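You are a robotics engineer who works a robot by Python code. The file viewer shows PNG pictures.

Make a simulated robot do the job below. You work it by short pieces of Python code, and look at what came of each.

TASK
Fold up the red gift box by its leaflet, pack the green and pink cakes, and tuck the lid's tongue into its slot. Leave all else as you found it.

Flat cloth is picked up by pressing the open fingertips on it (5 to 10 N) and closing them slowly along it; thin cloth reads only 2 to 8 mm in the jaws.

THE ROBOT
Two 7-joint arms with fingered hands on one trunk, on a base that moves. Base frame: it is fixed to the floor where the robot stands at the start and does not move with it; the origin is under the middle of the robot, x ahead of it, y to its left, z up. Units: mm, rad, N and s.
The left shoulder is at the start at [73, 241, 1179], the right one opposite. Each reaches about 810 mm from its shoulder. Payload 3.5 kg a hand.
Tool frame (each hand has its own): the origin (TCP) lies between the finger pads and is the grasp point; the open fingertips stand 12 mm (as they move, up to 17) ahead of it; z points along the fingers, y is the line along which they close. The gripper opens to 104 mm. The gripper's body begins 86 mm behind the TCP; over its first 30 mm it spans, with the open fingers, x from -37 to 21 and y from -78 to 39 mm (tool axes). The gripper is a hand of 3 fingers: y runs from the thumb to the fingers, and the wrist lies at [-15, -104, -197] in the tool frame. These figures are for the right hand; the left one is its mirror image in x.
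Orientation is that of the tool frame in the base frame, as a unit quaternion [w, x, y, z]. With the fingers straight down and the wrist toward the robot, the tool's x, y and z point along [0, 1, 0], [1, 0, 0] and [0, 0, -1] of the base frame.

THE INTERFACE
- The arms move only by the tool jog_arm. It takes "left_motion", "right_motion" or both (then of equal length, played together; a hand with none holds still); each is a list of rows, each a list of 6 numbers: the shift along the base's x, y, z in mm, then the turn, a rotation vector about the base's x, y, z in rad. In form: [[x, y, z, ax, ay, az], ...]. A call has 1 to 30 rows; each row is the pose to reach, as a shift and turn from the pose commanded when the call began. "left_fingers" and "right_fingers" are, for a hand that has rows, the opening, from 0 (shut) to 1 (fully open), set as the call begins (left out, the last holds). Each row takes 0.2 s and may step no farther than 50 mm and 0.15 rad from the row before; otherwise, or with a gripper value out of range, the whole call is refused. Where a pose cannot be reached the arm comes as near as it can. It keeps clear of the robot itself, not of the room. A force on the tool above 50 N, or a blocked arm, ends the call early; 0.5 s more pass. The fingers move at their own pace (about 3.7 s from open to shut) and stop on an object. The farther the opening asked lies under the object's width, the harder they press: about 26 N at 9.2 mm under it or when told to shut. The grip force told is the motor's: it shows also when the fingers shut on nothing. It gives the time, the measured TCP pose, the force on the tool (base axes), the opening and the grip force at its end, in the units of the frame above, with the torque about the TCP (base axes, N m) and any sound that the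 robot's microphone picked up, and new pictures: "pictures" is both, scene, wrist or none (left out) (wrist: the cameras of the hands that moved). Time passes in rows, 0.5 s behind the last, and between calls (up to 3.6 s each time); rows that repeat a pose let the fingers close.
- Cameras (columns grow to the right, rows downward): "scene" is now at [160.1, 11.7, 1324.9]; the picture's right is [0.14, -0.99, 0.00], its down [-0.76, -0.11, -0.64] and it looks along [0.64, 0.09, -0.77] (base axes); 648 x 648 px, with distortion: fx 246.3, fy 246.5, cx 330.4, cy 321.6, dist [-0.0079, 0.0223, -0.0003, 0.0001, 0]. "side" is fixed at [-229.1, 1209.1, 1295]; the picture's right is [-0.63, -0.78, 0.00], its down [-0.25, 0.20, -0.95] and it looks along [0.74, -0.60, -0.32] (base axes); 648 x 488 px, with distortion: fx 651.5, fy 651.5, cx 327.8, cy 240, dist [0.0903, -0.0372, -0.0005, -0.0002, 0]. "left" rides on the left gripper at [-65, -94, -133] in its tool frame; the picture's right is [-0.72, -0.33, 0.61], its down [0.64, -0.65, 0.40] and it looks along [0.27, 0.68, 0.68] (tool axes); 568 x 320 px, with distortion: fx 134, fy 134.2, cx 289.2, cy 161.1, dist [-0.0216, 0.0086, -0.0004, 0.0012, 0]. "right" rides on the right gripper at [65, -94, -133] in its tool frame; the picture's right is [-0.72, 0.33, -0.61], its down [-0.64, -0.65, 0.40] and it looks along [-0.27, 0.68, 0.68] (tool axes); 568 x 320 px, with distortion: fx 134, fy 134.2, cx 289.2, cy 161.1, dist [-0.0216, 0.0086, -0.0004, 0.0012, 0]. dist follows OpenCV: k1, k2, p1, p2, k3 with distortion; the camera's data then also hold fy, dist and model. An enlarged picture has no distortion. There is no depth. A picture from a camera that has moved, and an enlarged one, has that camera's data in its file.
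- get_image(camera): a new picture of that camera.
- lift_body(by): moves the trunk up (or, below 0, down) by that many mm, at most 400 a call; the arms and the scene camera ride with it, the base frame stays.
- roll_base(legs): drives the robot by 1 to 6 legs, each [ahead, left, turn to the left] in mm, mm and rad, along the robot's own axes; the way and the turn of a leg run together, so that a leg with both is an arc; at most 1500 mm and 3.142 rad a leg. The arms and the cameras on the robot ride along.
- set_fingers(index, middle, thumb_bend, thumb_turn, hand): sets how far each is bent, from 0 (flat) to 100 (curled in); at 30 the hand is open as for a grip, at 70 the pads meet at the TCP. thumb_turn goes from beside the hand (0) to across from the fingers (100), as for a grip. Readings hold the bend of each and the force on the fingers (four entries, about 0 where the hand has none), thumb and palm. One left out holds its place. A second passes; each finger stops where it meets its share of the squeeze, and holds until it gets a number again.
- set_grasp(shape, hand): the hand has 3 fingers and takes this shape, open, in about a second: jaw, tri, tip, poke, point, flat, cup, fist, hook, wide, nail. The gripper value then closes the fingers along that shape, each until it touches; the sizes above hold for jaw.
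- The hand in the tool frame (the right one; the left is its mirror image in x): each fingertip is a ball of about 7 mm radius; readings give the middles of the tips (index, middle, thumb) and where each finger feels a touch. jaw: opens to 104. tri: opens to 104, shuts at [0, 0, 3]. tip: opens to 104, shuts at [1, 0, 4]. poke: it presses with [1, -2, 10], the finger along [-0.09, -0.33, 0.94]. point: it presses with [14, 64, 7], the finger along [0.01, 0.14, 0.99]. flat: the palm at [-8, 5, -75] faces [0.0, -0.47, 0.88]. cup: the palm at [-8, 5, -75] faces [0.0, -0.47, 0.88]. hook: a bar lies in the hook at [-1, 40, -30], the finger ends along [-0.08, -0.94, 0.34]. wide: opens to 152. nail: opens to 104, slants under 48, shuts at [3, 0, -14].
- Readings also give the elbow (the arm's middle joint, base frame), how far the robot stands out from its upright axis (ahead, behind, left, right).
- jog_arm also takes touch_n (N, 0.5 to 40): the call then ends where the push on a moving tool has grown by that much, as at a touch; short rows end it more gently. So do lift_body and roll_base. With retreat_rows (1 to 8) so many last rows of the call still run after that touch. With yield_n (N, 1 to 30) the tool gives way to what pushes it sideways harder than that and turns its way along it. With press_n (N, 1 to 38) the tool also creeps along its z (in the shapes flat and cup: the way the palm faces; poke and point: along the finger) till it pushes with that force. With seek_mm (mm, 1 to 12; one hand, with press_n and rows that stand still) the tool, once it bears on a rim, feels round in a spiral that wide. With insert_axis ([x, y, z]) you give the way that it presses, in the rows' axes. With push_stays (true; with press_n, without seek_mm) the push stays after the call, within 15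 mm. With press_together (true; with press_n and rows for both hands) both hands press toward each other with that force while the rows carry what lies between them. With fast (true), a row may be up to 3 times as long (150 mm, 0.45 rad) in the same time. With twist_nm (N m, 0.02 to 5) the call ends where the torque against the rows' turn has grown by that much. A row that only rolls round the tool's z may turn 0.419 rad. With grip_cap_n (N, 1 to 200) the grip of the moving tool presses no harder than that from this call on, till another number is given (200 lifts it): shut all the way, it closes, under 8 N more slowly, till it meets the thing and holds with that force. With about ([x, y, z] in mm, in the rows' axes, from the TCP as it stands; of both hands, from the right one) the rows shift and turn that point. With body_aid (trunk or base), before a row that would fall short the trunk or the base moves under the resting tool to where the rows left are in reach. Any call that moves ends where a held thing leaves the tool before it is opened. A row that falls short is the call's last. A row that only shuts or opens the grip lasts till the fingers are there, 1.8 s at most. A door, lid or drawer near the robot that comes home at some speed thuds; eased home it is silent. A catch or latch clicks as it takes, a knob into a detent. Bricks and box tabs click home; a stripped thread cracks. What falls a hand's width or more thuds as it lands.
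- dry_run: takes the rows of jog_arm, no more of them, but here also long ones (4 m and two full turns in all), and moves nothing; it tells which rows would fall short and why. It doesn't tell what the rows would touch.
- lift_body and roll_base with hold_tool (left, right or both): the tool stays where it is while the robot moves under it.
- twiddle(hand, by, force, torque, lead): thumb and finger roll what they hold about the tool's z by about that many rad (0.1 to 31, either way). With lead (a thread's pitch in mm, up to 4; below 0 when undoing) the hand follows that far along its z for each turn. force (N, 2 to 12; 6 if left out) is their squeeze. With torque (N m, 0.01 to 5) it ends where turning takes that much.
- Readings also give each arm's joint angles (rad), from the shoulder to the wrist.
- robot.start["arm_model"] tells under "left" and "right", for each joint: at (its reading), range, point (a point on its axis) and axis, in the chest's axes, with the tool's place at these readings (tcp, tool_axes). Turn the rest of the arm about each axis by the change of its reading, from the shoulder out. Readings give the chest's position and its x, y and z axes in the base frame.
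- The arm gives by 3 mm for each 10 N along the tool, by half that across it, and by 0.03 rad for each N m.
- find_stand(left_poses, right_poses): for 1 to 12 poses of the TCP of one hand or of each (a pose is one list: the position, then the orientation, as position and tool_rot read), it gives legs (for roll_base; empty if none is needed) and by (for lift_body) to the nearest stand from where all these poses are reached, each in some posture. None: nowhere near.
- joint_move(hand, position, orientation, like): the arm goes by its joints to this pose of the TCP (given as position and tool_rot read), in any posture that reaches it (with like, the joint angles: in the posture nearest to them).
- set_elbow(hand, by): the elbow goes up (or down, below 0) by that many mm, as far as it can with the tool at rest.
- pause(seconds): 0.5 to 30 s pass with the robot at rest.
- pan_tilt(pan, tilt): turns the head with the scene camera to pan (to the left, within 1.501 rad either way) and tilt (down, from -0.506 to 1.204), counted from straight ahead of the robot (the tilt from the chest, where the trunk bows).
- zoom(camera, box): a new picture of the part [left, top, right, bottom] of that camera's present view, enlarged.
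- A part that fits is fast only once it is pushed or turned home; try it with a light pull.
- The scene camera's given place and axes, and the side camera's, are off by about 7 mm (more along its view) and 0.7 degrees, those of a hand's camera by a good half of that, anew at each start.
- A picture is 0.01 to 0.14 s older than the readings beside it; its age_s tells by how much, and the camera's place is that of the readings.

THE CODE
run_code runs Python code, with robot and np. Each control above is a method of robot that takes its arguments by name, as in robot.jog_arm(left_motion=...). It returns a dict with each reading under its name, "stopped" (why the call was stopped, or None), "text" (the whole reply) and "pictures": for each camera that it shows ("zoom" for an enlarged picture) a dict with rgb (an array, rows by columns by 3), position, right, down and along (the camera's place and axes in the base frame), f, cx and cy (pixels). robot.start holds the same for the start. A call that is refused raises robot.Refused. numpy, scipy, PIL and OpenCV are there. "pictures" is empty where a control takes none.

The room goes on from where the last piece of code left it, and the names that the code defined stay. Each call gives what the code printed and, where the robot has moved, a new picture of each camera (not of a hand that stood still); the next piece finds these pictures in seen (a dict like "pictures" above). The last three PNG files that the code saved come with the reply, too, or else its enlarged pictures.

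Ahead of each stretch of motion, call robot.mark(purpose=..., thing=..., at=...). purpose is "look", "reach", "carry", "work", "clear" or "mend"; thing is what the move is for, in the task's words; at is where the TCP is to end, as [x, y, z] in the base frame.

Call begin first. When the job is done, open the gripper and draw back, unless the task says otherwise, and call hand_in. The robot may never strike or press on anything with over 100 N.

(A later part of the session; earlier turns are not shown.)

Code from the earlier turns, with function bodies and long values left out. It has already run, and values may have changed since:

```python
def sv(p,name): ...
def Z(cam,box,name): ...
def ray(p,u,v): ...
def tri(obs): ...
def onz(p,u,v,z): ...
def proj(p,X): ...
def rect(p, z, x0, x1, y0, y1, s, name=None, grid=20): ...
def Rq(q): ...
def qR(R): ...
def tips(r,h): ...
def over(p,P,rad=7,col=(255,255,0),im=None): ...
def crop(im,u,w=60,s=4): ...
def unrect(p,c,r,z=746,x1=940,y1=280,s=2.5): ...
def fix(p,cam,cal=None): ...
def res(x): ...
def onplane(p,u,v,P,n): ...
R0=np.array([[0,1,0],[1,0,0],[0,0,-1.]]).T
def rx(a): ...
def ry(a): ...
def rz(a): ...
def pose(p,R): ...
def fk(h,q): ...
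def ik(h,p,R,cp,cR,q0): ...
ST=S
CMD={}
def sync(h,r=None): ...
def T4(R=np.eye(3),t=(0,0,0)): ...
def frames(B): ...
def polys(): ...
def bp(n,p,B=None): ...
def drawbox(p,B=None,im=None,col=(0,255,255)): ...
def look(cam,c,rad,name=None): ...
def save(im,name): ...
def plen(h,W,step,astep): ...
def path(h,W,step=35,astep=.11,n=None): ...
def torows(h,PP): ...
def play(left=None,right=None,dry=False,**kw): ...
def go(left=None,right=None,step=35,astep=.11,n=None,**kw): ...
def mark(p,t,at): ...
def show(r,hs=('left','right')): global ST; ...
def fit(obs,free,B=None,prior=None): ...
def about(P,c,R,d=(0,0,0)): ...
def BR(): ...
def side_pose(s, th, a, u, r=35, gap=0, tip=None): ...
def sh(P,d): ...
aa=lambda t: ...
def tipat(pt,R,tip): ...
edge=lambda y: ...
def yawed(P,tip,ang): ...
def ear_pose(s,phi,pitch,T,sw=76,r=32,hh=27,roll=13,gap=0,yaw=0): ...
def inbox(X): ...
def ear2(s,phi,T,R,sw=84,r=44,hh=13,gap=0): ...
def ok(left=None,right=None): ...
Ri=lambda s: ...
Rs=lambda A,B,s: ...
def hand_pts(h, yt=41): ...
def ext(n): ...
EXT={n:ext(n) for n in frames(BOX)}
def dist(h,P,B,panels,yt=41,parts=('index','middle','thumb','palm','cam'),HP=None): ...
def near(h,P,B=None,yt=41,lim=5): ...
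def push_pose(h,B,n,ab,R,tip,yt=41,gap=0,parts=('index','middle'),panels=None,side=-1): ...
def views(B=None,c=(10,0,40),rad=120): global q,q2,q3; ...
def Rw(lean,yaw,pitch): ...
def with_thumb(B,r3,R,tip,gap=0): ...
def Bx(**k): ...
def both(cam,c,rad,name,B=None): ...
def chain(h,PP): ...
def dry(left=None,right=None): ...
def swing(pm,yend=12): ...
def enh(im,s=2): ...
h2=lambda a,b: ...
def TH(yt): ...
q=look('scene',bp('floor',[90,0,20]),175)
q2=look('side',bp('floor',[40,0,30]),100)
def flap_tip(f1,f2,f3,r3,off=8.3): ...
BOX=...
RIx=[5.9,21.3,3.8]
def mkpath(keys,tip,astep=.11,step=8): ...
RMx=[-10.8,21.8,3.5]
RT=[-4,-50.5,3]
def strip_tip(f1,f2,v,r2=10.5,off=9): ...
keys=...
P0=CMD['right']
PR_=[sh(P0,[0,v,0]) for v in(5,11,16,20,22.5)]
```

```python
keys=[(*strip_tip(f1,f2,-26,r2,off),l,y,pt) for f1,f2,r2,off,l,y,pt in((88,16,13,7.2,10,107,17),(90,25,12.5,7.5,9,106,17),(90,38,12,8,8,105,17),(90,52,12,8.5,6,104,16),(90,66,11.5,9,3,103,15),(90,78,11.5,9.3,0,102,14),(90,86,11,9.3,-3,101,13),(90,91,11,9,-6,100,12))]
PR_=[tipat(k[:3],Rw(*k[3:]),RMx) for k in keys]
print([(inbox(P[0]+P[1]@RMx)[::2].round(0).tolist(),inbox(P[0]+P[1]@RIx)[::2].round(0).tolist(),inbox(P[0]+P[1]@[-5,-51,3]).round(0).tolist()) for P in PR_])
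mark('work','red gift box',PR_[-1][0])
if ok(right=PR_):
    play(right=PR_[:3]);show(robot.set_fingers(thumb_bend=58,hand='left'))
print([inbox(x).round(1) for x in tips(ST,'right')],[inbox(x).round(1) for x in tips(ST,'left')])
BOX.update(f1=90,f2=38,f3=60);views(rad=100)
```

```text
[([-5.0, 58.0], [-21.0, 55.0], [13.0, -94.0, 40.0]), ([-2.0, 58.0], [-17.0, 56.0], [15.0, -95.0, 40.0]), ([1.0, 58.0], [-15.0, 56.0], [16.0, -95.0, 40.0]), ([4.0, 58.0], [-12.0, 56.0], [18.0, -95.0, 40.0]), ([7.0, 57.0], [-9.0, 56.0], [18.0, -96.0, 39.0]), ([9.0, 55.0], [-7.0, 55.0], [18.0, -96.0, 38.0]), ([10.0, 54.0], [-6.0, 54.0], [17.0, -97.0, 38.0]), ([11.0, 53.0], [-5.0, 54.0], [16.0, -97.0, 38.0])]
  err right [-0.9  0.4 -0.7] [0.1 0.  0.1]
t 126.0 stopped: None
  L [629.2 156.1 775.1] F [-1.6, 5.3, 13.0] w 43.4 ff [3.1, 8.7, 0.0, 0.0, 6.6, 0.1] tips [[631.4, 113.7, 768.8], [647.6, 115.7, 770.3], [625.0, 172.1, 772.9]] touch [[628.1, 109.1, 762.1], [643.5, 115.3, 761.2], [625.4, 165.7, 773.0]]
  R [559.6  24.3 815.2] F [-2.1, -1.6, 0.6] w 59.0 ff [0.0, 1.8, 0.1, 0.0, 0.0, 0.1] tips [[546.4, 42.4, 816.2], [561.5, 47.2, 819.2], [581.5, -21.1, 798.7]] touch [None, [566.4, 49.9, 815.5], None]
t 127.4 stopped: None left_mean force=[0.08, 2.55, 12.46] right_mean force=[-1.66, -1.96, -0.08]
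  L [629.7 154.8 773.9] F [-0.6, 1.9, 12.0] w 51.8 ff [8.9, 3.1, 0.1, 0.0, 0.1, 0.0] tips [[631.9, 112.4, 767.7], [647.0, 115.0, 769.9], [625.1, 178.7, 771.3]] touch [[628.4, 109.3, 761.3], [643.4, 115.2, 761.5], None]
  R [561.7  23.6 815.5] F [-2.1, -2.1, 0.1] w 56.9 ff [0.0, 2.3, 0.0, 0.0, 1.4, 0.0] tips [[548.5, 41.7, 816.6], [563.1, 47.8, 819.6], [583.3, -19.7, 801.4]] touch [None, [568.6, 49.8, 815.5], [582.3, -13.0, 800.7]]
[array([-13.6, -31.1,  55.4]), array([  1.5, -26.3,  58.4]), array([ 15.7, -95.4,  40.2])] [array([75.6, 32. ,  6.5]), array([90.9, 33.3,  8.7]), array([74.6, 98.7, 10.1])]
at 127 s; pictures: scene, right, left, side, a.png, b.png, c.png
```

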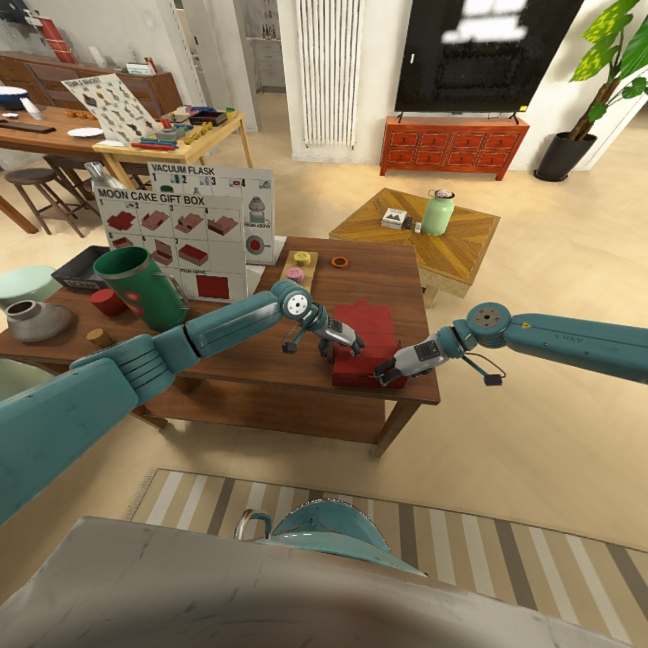

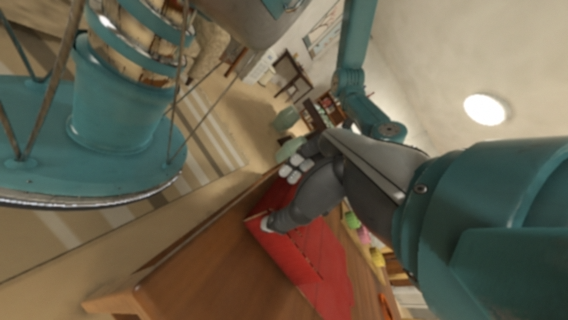

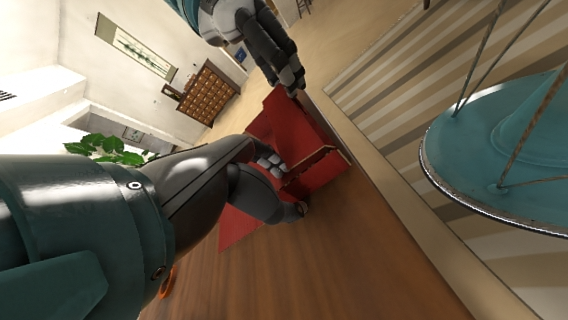

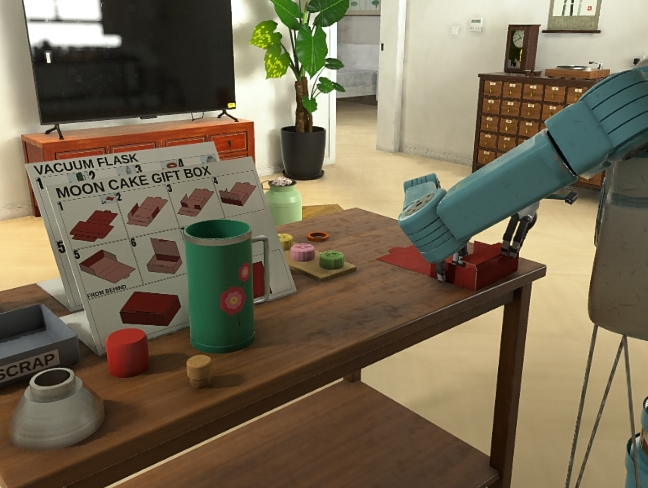

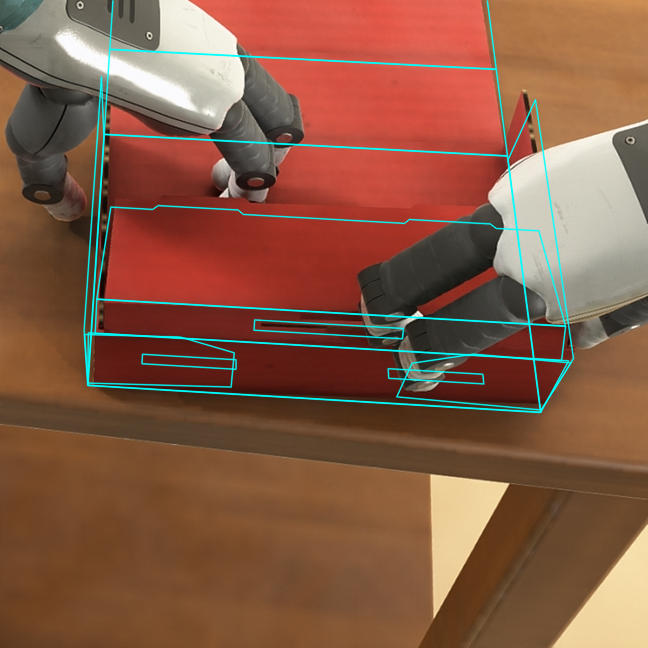

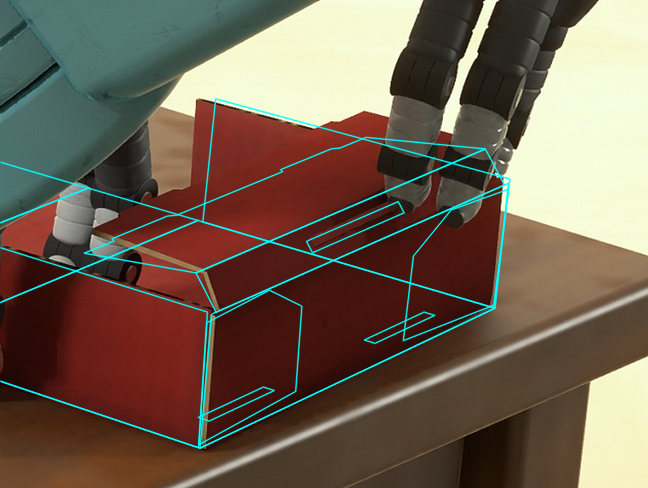

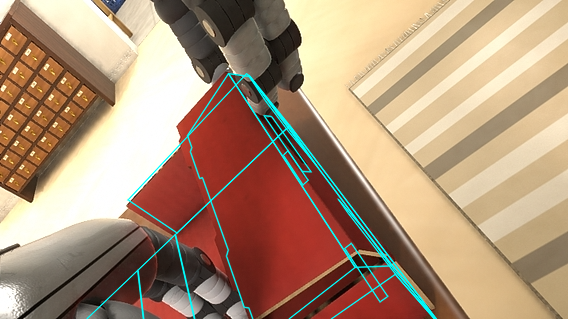

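```python
play(right=[sh(P,[0,-1,0]) for P in PR_[3:]])
print([inbox(x).round(1) for x in tips(ST,'right')],[inbox(x).round(1) for x in tips(ST,'left')],ST['right_joint angles'])
BOX.update(f1=90,f2=85,f3=58,sL=91,sR=91);views(rad=100)
```

```text
t 129.2 stopped: stopped in row 5 (right hand): the held thing left the tool; the commanded pose is now the measured one
  L [632.  155.1 775.1] F [0.3, 0.1, 2.0] w 52.1 ff [1.2, 1.2, 0.1, 0.0, 0.0, 0.0] tips [[635.1, 113.2, 770.0], [650.4, 115.6, 771.2], [627.3, 179.0, 772.4]] touch [[632.0, 108.2, 762.9], [646.8, 114.7, 761.7], None]
  R [567.7  25.  815.9] F [-2.0, -1.1, 1.7] w 59.4 ff [0.0, 4.3, 0.0, 0.0, 0.0, 0.0] tips [[556.3, 44.2, 817.9], [571.9, 47.9, 817.0], [583.6, -21.9, 801.0]] touch [None, [574.7, 50.2, 810.9], None]
[array([ -5.6, -29.3,  56.7]), array([ 10.3, -27. ,  55.8]), array([ 15.9, -97.5,  39.8])] [array([78.8, 32.5,  8.8]), array([94.4, 33.6, 10. ]), array([76.8, 98.8, 11.2])] [1.491, 0.604, -1.888, 1.412, -0.656, 0.897, 1.607]
at 129 s; pictures: scene, right, side, a.png, b.png, c.png
```

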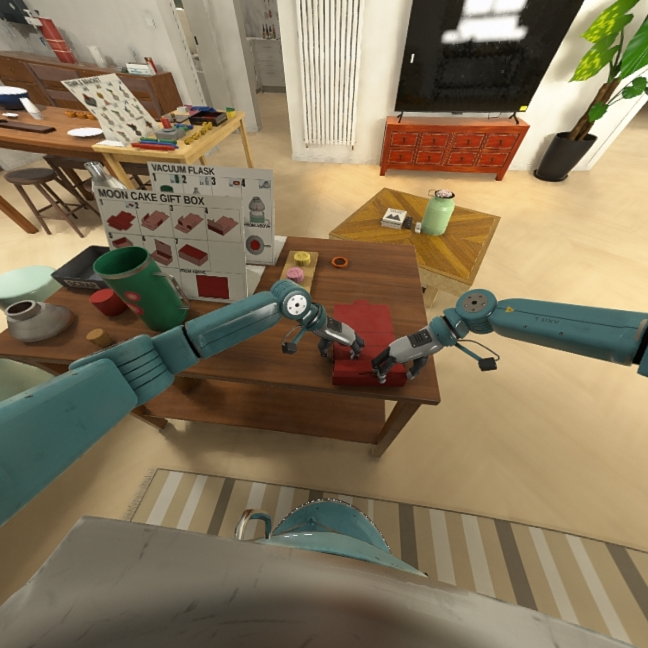

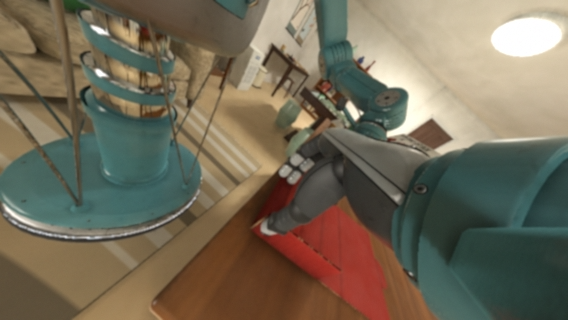

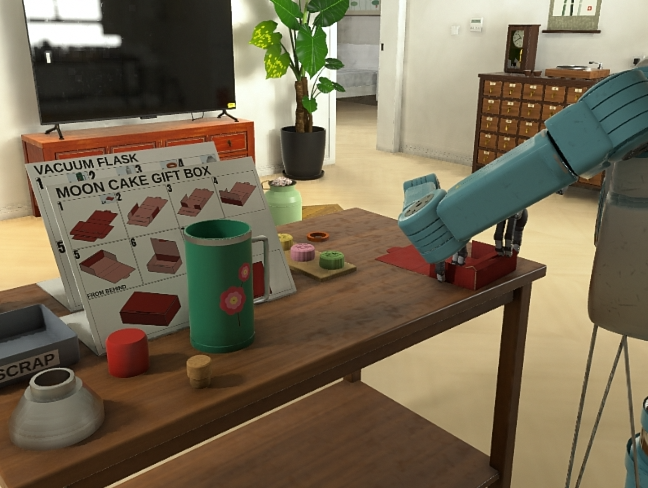

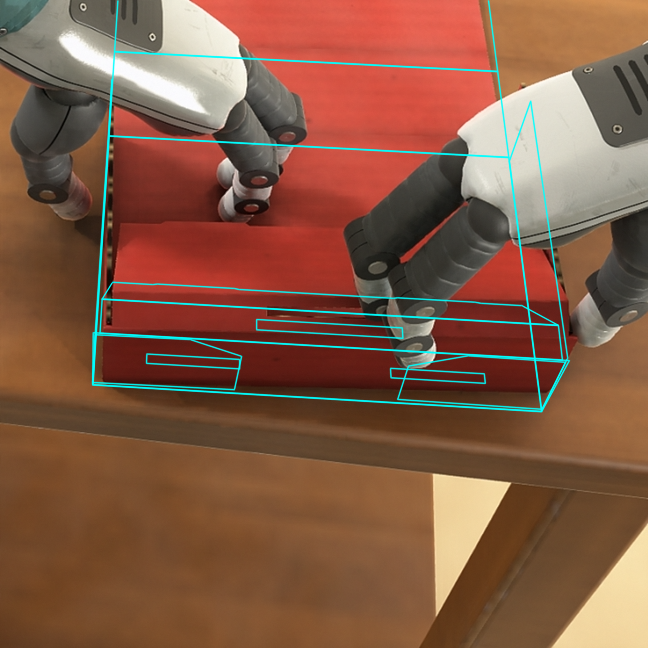

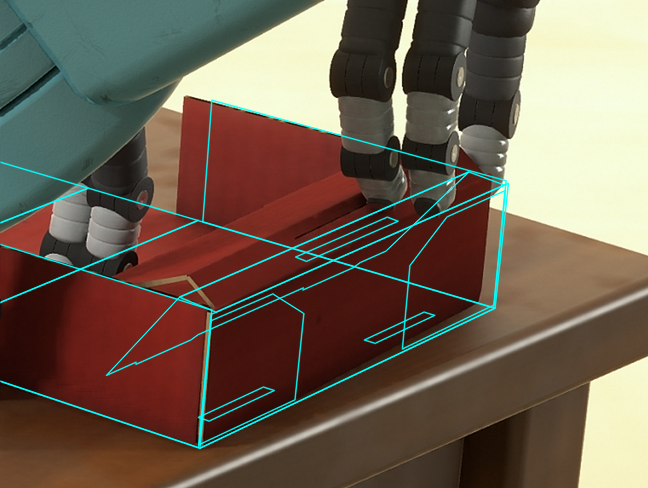

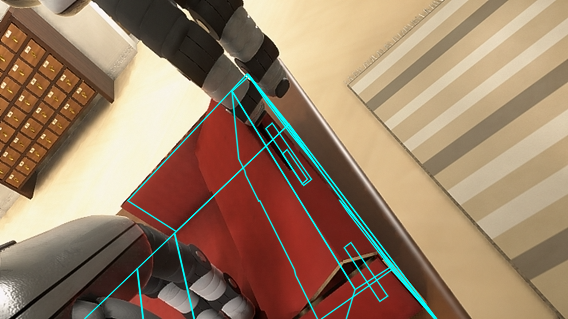

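```python
BOX=fit([(q2,'f1',(0,86),(200,446)),(q2,'f1',(-44,86),(209,311)),(q2,'f3',(0,84),(187,278)),(q2,'sR',(114,-45),(185,96)),(q2,'f1',(0,-86,-.8),(483,298)),(q,'sR',(114,-45),(522,85)),(q,'f1',(0,86,-.8),(103,381)),(q,'f1',(0,-86,-.8),(553,391)),(q,'f1',(-44,86,-.8),(103,327)),(q,'f1',(-44,-86,-.8),(578,341)),(q,'f3',(-42.8,81),(119,224)),(q,'sL',(.5,45),(108,324)),(q,'f3',(0,-84,-.8),(567,300))],['x','y','yaw','f1','f2','f3','sL','sR'],Bx(f2=55,f3=60))
print([inbox(x).round(1) for x in tips(ST,'right')],inbox([574.7,50.2,810.9]).round(1),[inbox(x).round(1) for x in tips(ST,'left')])
q2=both('side',[10,-25,50],32,'a.png');q3=both('left',[15,80,45],25,'b.png');q=both('scene',[15,70,45],30,'c.png')
```

```text
{'x': 565.0, 'y': 70.4, 'yaw': 7.0, 'f1': 90.3, 'f2': 60.9, 'f3': 54.1, 'sL': 91.8, 'sR': 94.4} res [ 0.4 -1.4  0.9 -1.  -1.  -0.4  0.6  0.1 -1.1  0.4 -0.3 -0.3  0.5  0.
 -2.   0.9  0.9  0.5 -0.9 -0.   0.6  0.  -0.   0.2  0.7 -0. ]
[array([-11.9, -24.9,  56.7]), array([  4.1, -23.1,  55.8]), array([  7.3, -93.9,  39.8])] [  7.1 -21.2  49.7] [array([74.7, 34. ,  8.8]), array([90.2, 34.5, 10. ]), array([ 74.9, 100.3,  11.2])]
at 129 s; pictures: a.png, b.png, c.png
```

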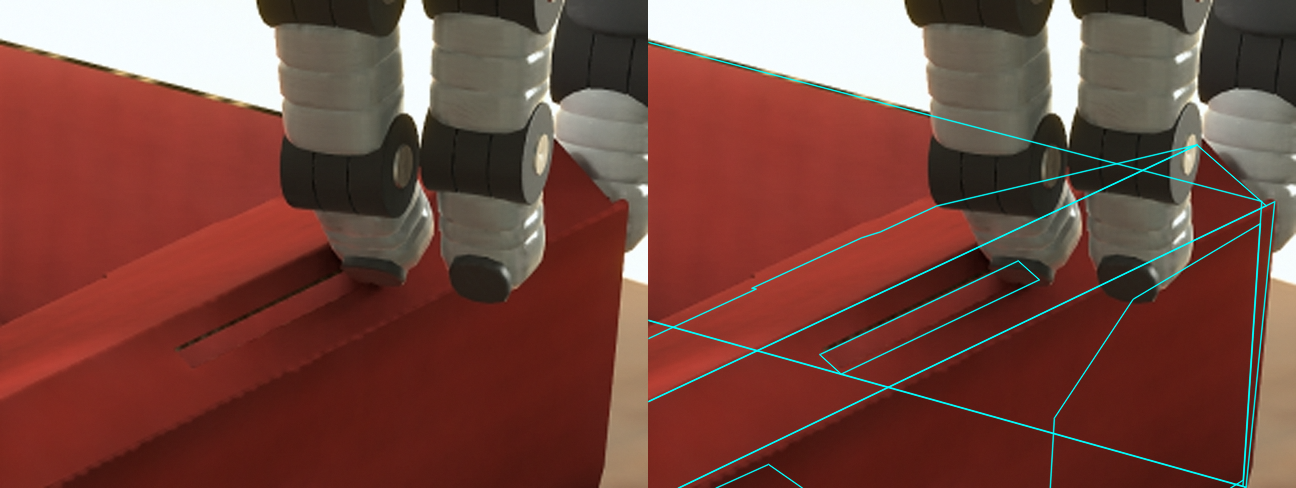

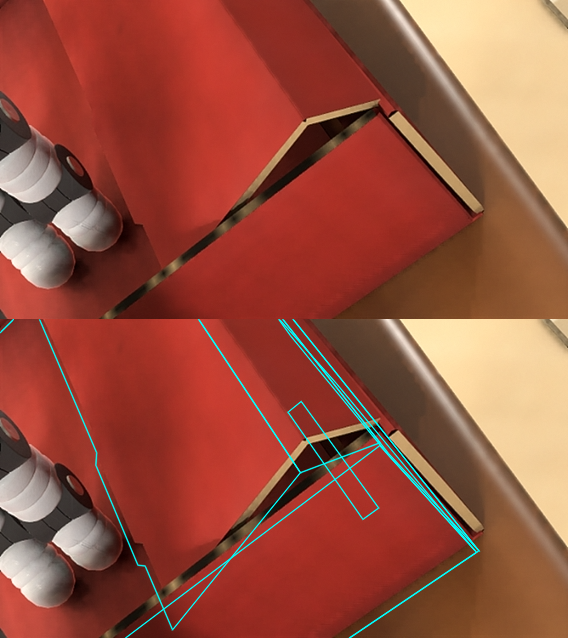

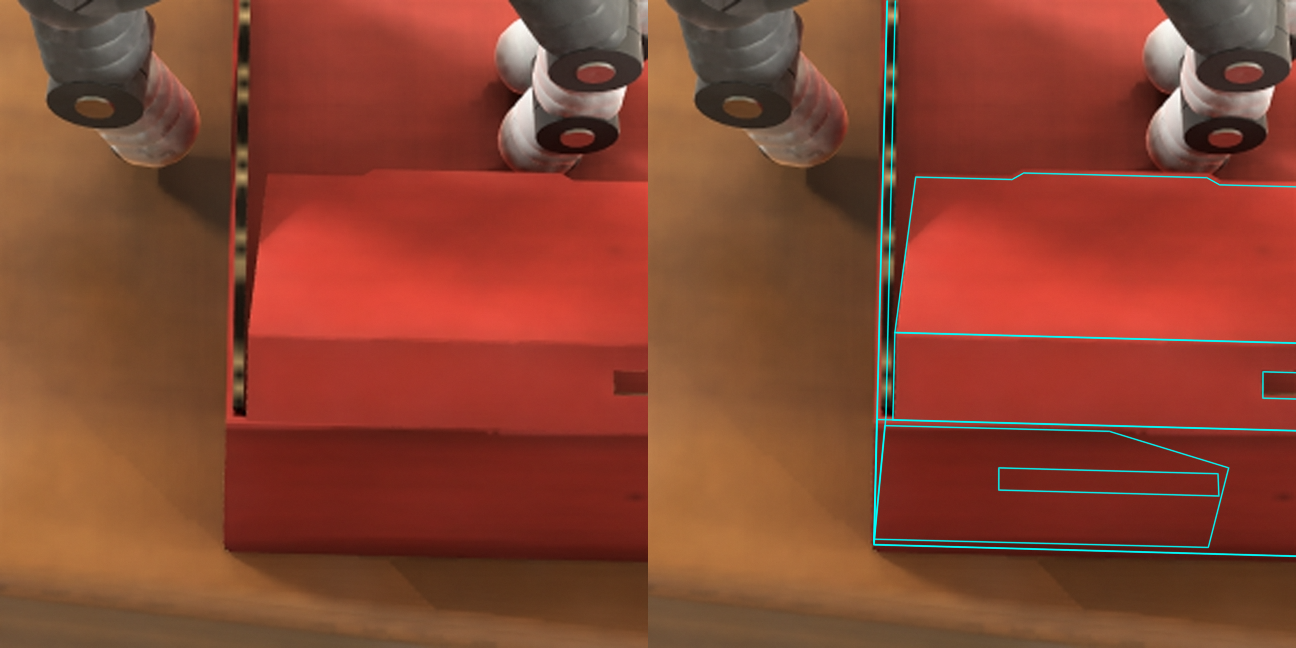

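```python
import inspect
print(EXT)
q=both('scene',(20,0,30),130,'a.png');q2=both('side',(20,0,40),110,'b.png');q3=both('left',(10,0,30),90,'c.png')
```

```text
{'floor': (array([  0. , -86.5]), array([116. ,  86.5])), 'sL': (array([0.5, 0. ]), array([114.,  45.])), 'eL': (array([-55.,   1.]), array([ 0. , 41.5])), 'sR': (array([  0.5, -45. ]), array([114.,   0.])), 'eR': (array([-55. , -41.5]), array([ 0., -1.])), 'f1': (array([-44. , -86.5]), array([ 0. , 86.5])), 'f2': (array([-13.3, -84. ]), array([ 0., 84.])), 'f3': (array([-44.8, -84. ]), array([ 0., 84.])), 'b1': (array([  0. , -86.5]), array([46. , 86.5])), 'b2': (array([  0. , -86.5]), array([110.5,  86.5])), 'b3': (array([  0., -25.]), array([20., 25.]))}
at 129 s; pictures: a.png, b.png, c.png
```

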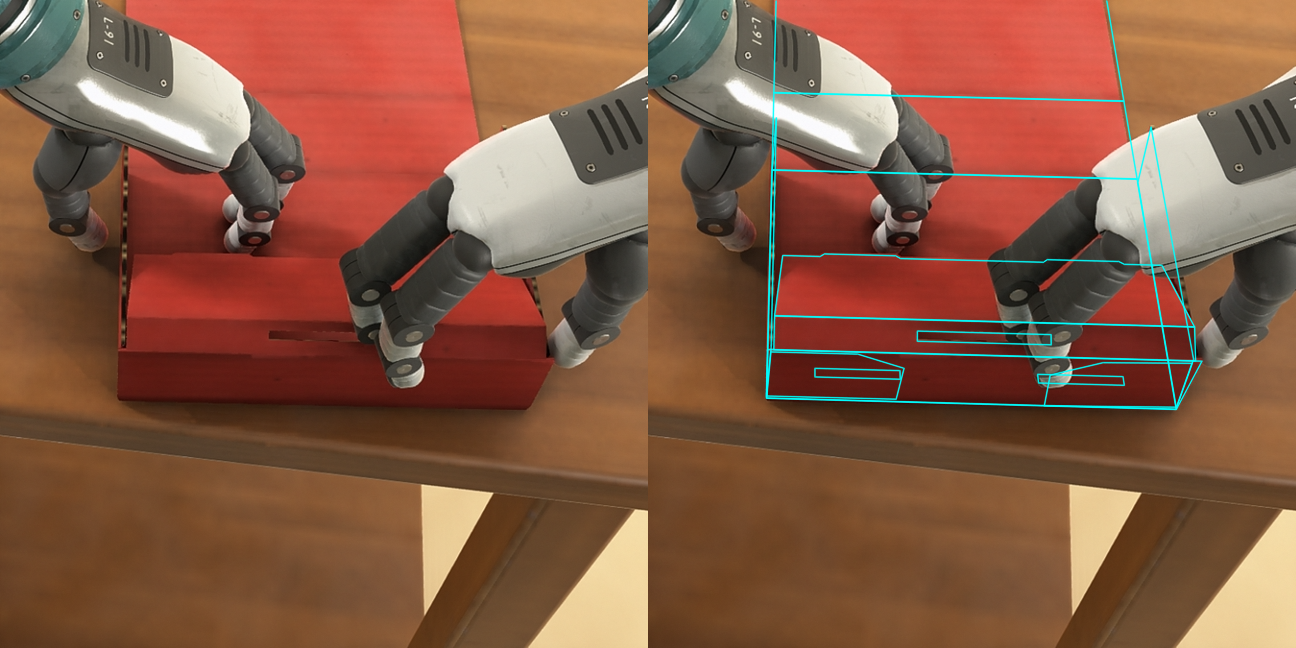

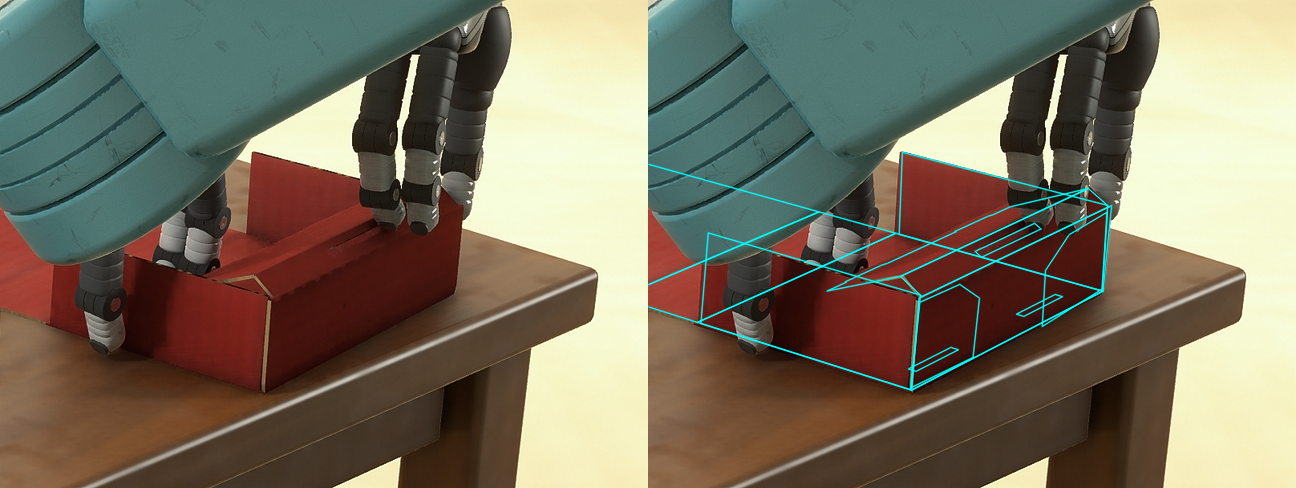

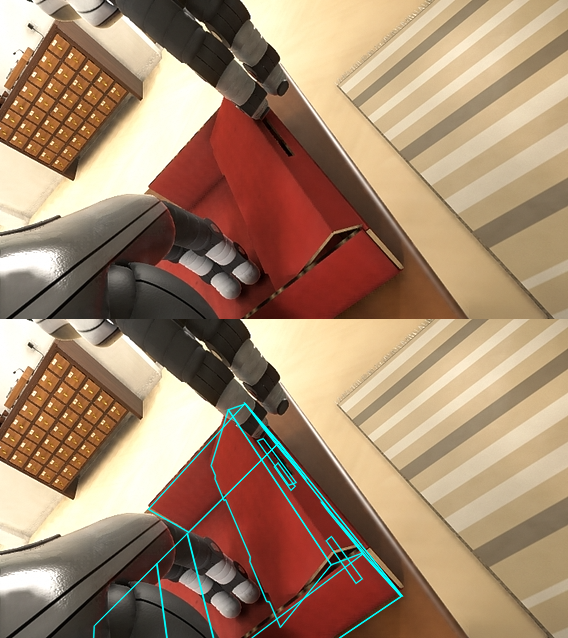

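```python
sync('left');sync('right')
L0=CMD['left'];Rr=CMD['right']
LP=[sh(L0,(0,0,z)) for z in(-3,-5,-5,-5,-5)]
RP=[sh(Rr,d) for d in((0,0,-.3),(.8,0,-1),(1.8,0,-2),(2.7,0,-3),(3.5,0,-4))]
mark('work','front wall strip of the red gift box',RP[-1][0])
r=play(left=LP,right=RP)
print([inbox(t).round(1) for t in tips(r,'right')],[inbox(t).round(1) for t in tips(r,'left')])
q=both('scene',(20,0,30),130,'a.png');q2=both('side',(15,30,35),70,'b.png');q3=both('left',(10,0,30),90,'c.png')
```

```text
err left [-1.8 -1.5  4.6] [-0.5 -0.  -0. ]
  err right [-2.7  0.4  3.2] [ 0.  -0.   0.1]
t 130.5 stopped: None
  L [630.2 153.6 774.7] F [0.1, 2.4, 8.1] w 51.8 ff [6.6, 1.8, 0.0, 0.0, 0.0, 0.0] tips [[633.3, 111.6, 769.9], [648.6, 114.0, 771.2], [625.5, 177.5, 771.8]] touch [[629.1, 107.6, 762.7], [645.4, 113.0, 762.7], None]
  R [568.5  25.8 815.1] F [-6.3, -1.8, 6.4] w 59.4 ff [0.0, 12.1, 0.0, 0.0, 0.0, 0.1] tips [[557.0, 45.0, 817.1], [572.7, 48.7, 816.2], [584.5, -21.1, 800.2]] touch [None, [572.9, 49.9, 809.2], None]
[array([-11. , -24.3,  55.9]), array([  5. , -22.4,  55. ]), array([  8.2, -93.2,  39. ])] [array([72.7, 32.6,  8.7]), array([88.3, 33.2, 10. ]), array([73. , 99. , 10.6])]
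at 131 s; pictures: scene, side, a.png, b.png, c.png
```

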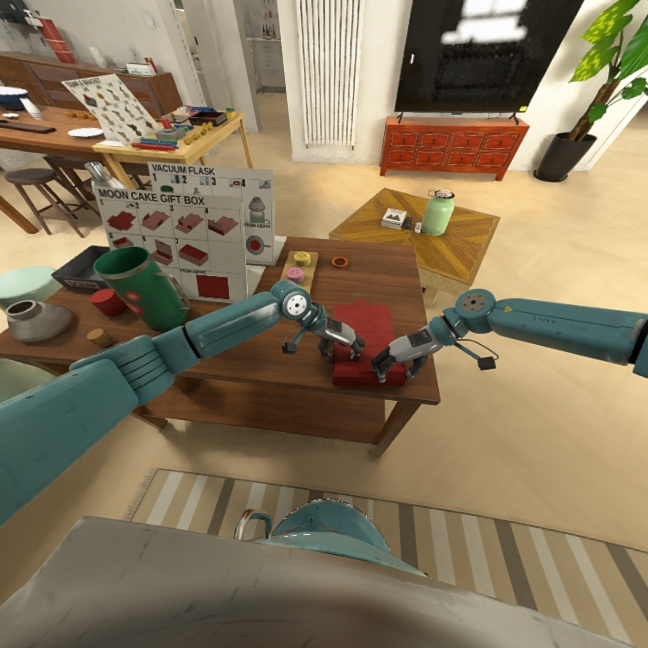

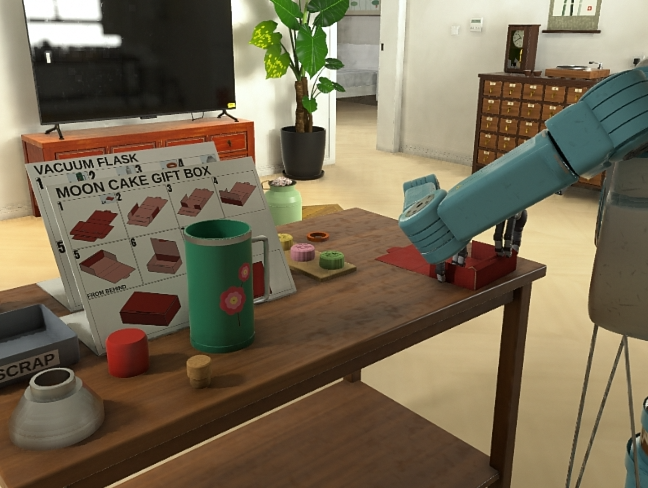

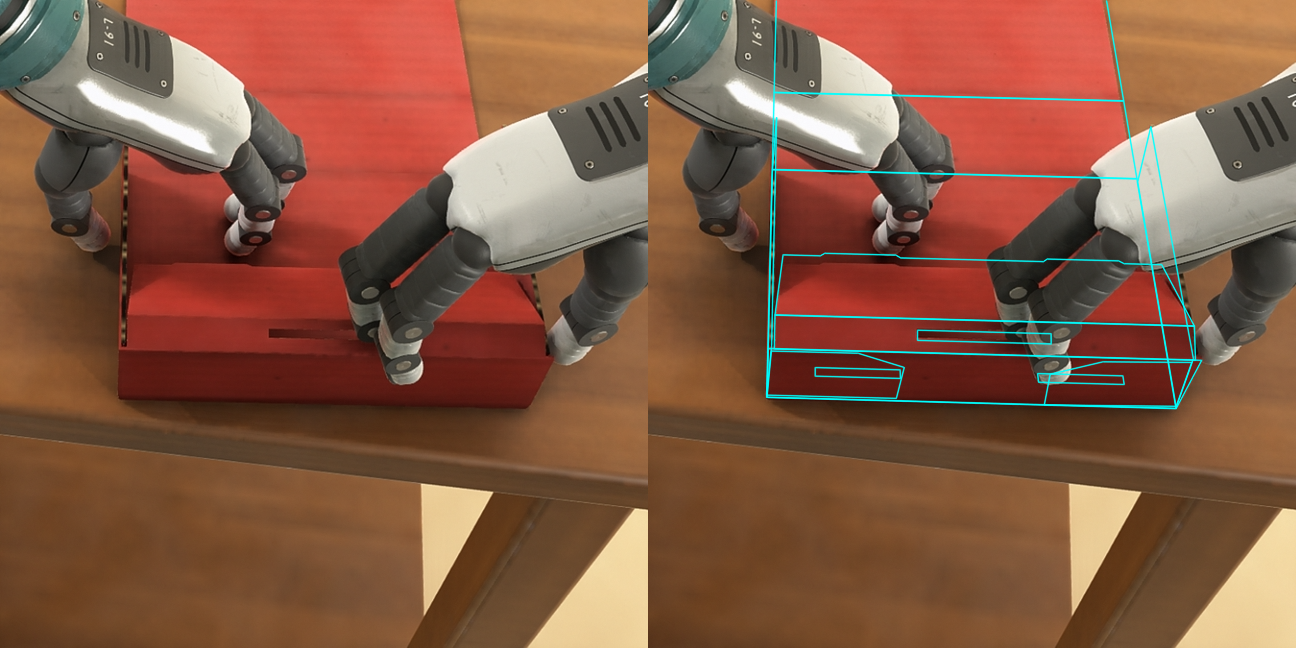

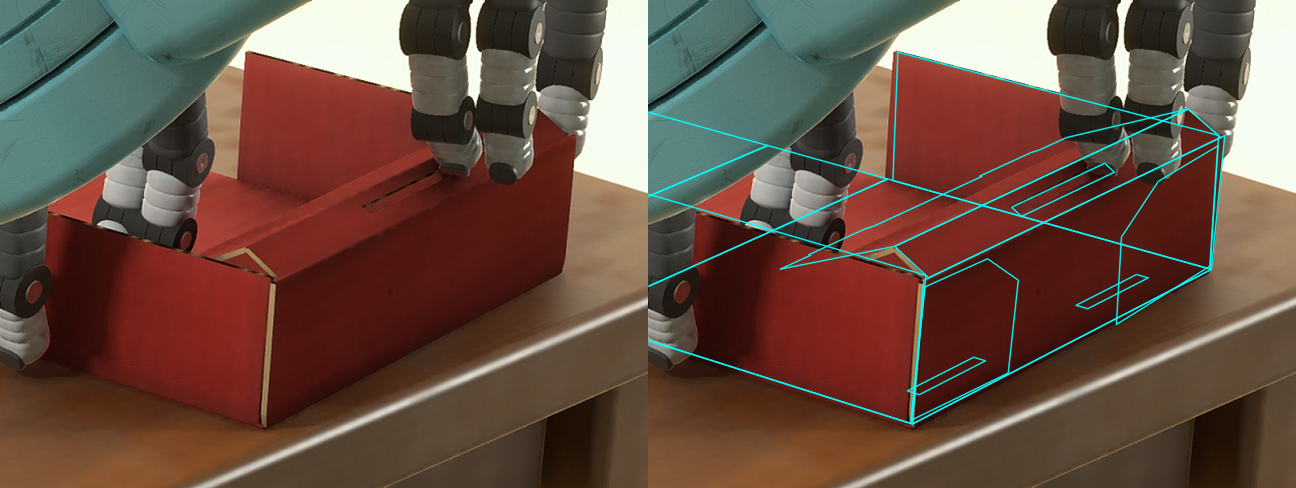

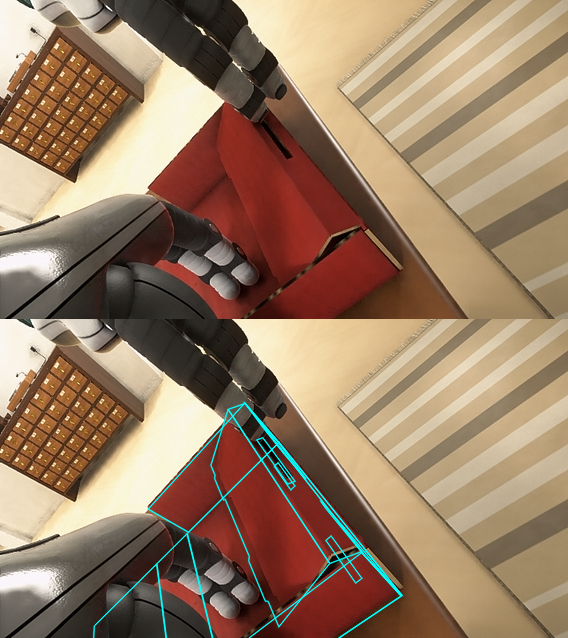

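```python
Rr=CMD['right']
RP=[sh(Rr,d) for d in((-.2,0,-1),(-.3,0,-2),(-.3,0,-3.2))]
mark('work','front wall strip of the red gift box',RP[-1][0])
r=play(right=RP)
def bt(r=None):
    r=r or ST
    for h in('right','left'):
        R=Rq(r[h+'_tool_rot']);P=np.array(r[h+'_position'])
        print(h,[inbox(t).round(1).tolist() for t in tips(r,h)],'touch',[None if t is None else inbox(P+R@t).round(1).tolist() for t in r.get(h+'_touch',[])],'Fbox',(BR().T@np.array(r[h+'_force'])).round(1))
bt()
q=both('scene',(20,0,30),130,'a.png');q2=both('side',(15,30,35),70,'b.png');q3=both('left',(10,0,30),90,'c.png')
```

```text
err right [-1.7  0.5  4.2] [ 0.3 -0.1  0.3]
t 131.6 stopped: None
  L [630.1 153.6 774.7] F [0.5, 2.1, 8.8] w 51.8 ff [6.6, 1.9, 0.0, 0.0, 0.1, 0.0] tips [[633.4, 113.0, 770.0], [648.5, 114.0, 771.2], [625.4, 177.5, 771.8]] touch [[629.5, 107.8, 763.1], [644.6, 112.5, 763.7], None]
  R [569.2  25.9 812.9] F [-4.9, -3.9, 9.6] w 58.6 ff [0.1, 13.4, 0.0, 0.0, 0.9, 0.2] tips [[557.7, 45.0, 814.9], [573.9, 48.8, 815.3], [585.3, -20.3, 796.8]] touch [None, [572.3, 48.7, 806.6], [584.5, -14.1, 796.9]]
right [[-10.4, -24.3, 53.7], [6.1, -22.5, 54.1], [9.1, -92.5, 35.6]] touch [None, [4.5, -22.5, 45.4], [9.1, -86.3, 35.7]] Fbox [-5.3 -3.3  9.6]
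left [[73.0, 34.0, 8.8], [88.2, 33.2, 10.0], [72.9, 99.0, 10.6]] touch [[68.5, 29.3, 1.9], [84.1, 32.2, 2.5], None] Fbox [0.8 2.  8.8]
at 132 s; pictures: scene, side, a.png, b.png, c.png
```

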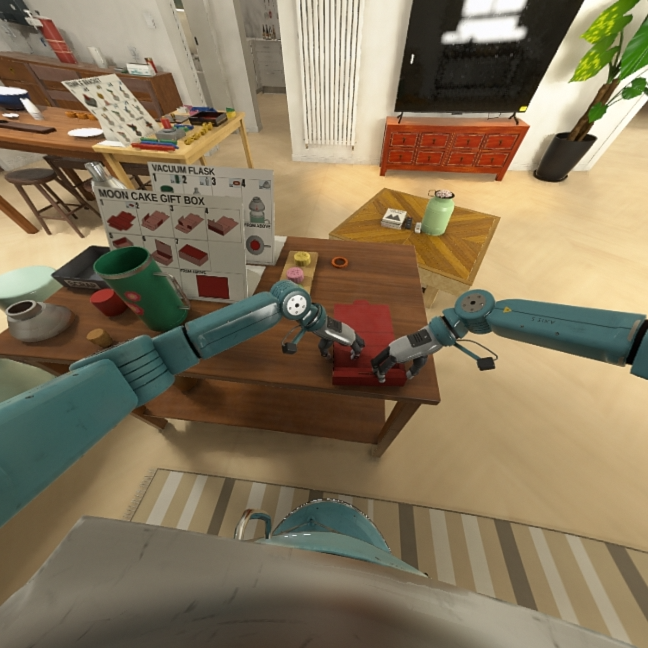

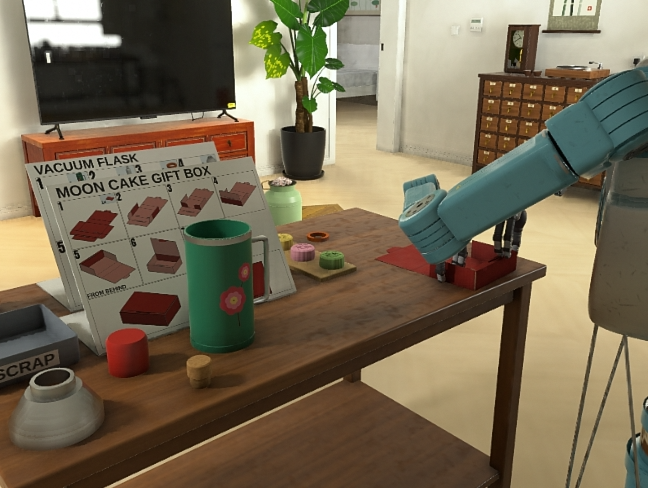

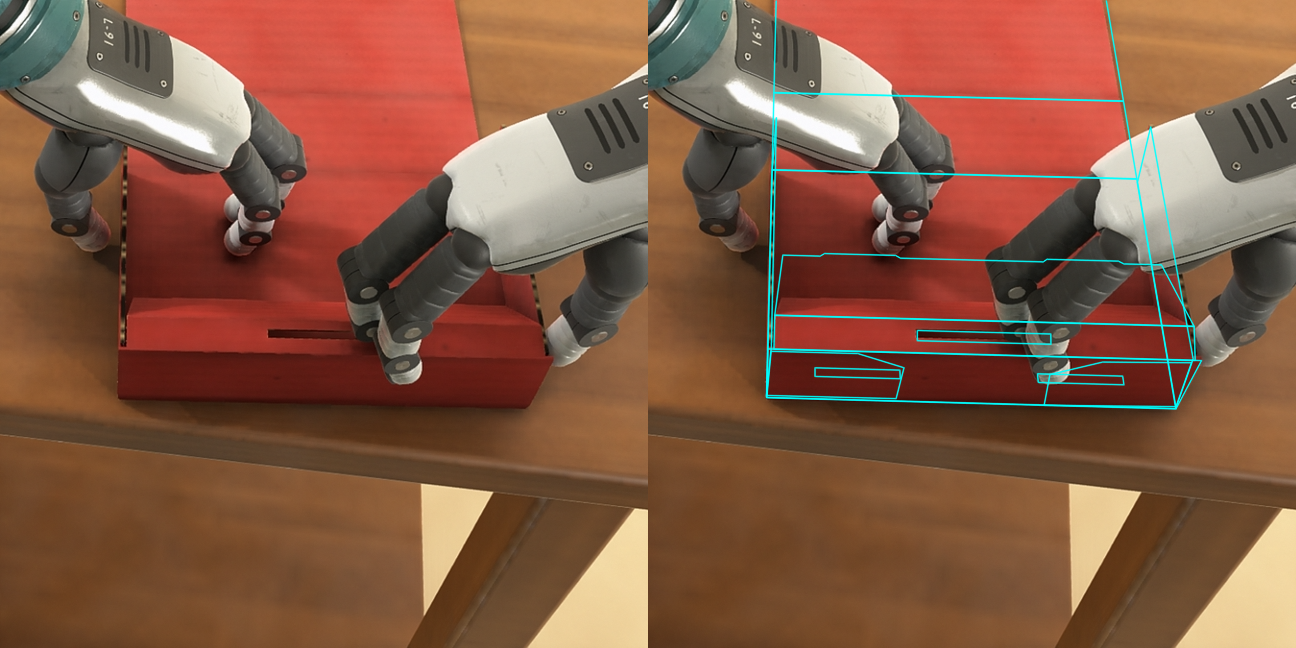

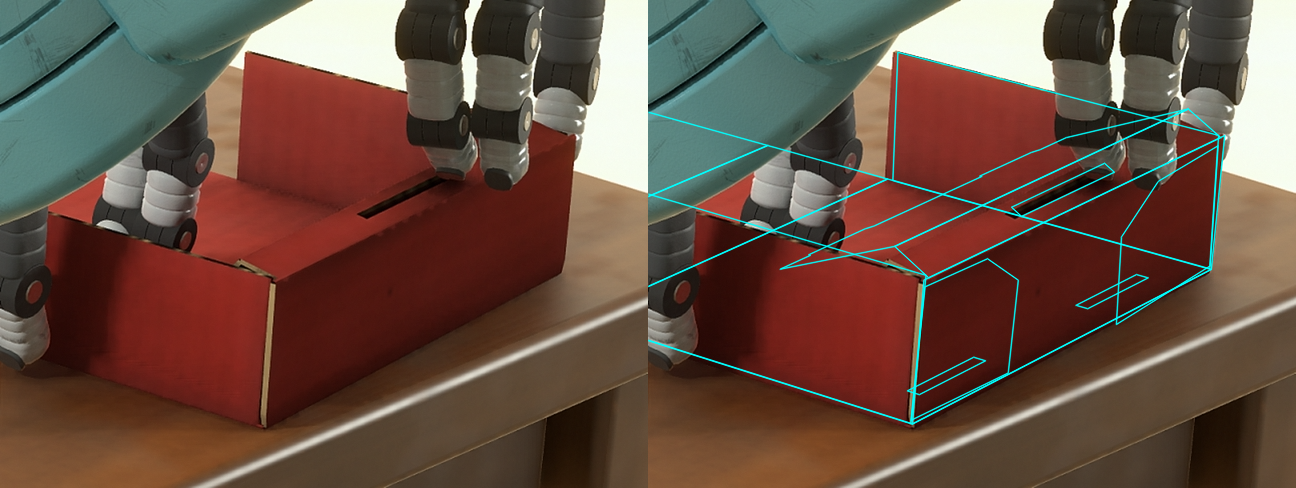

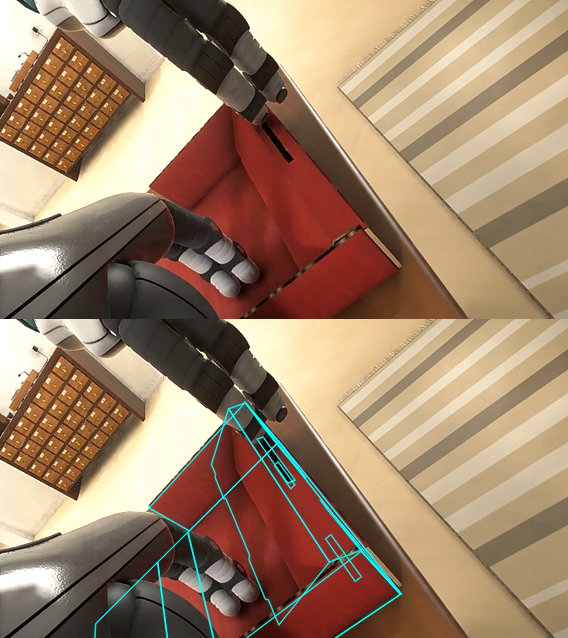

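```python
BOX=fit([(q,'f1',(0,86.5,-.8),(119,398)),(q,'f1',(0,-86.5,-.8),(527,408)),(q,'f1',(-44,86.5,-.8),(119,348)),(q,'f1',(-44,-86.5,-.8),(553,358)),
(q,'f3',(-42.8,84,-.8),(135,297)),(q,'f3',(-42.8,-84,-.8),(513,305)),(q,'f3',(0,84,-.8),(128,317)),
(q2,'f1',(-44,86.5,0),(273,283)),(q2,'f1',(0,86.5,0),(264,426)),(q2,'f1',(0,-86.5,-.8),(562,273)),(q2,'f1',(-44,-86.5,-.8),(576,135)),(q2,'f3',(0,84,0),(241,263))],['x','y','yaw','f1','f2','f3'])
LI=np.array([-6,41,4.])
for lean in(4,8,12):
    RLf=BR()@ry(lean)@rz(-87)@ry(6)@R0
    Bf=Bx(f2=90,f3=92)
    P=push_pose('left',Bf,'f3',(-30,33),RLf,LI)
    print(lean,inbox(P[0]+P[1]@LI).round(1),inbox(P[0]+P[1]@[11,41,4]).round(1),inbox(P[0]+P[1]@[0,-24,3]).round(1),near('left',P,Bf))
```

```text
{'x': 565.7, 'y': 69.9, 'yaw': 7.2, 'f1': 90.6, 'f2': 88.7, 'f3': 51.6} res [ 0.2  0.1  0.8  0.   0.7  0.4  0.5  0.5 -3.4 -0.2  0.1  0.2 -0.2 -0.7
  0.5 -1.3  0.  -1.   0.4 -1.5  0.  -0.2 -0.6  0.3]
4 [22.6 33.  13.4] [39.5 33.9 12.2] [25.8 97.8 21. ] {'index-floor': 3.8, 'index-f2': 2.8, 'index-f3': -0.0, 'middle-floor': 3.1, 'middle-table': 4.3}
8 [22.6 33.  13.4] [39.5 33.9 11.1] [26.3 97.8 20.8] {'index-floor': 3.9, 'index-f2': 4.9, 'index-f3': -0.0, 'middle-floor': 2.0, 'middle-table': 3.2}
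12 [22.7 33.  13.4] [39.3 33.9  9.9] [26.9 97.8 20.5] {'index-floor': 3.9, 'index-f3': -0.0, 'middle-floor': 0.8, 'middle-table': 2.0}
at 132 s; pictures: none, as the robot has not moved
```

```python
def RL(lean,yaw=-87,pitch=6): return BR()@ry(lean)@rz(yaw)@ry(pitch)@R0
LP=[tipat(p,RL(l),LI) for p,l in(((73,33,12),1),((63,32,15),4),((52,31,15.5),6),((45,31,15.5),6),((39,31,15),6),((34,31,14.5),6),((30,31,14.5),6),((27,31,14.5),6),((24,31,14.5),6),((22,31,14.5),6))]
assert ok(left=LP)
mark('work','inner flap of the red gift box',LP[-1][0])
r=play(left=LP);bt()
BOX.update(f2=90,f3=85)
q=both('scene',(20,0,30),130,'a.png');q2=both('side',(15,30,35),70,'b.png');q3=both('left',(10,0,30),90,'c.png')
```

```text
t 133.4 stopped: stopped in row 3 (right hand): the held thing left the tool; the commanded pose is now the measured one
  L [614.4 148.3 783.2] F [0.1, 0.4, 0.9] w 52.3 ff [0.4, 0.1, 0.1, 0.0, 0.1, 0.0] tips [[615.9, 106.4, 774.4], [632.2, 107.1, 773.5], [609.7, 172.4, 782.9]] touch [[610.1, 102.7, 781.8], None, None]
  R [572.6  28.3 815.9] F [-0.9, -1.2, 2.6] w 59.7 ff [0.0, 4.3, 0.0, 0.0, 0.3, 0.0] tips [[561.2, 47.5, 818.0], [577.3, 51.3, 817.0], [589.0, -18.1, 800.1]] touch [None, [577.6, 52.6, 810.2], [587.7, -11.1, 799.5]]
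right [[-7.3, -21.6, 56.8], [9.1, -19.9, 55.8], [12.1, -90.2, 38.9]] touch [None, [9.7, -18.6, 49.0], [11.7, -83.1, 38.3]] Fbox [-1.  -1.1  2.6]
left [[54.3, 30.0, 13.2], [70.6, 28.6, 12.3], [56.4, 96.2, 21.7]] touch [[48.2, 27.1, 20.6], None, None] Fbox [0.1 0.4 0.9]
at 133 s; pictures: scene, left, side, a.png, b.png, c.png
```

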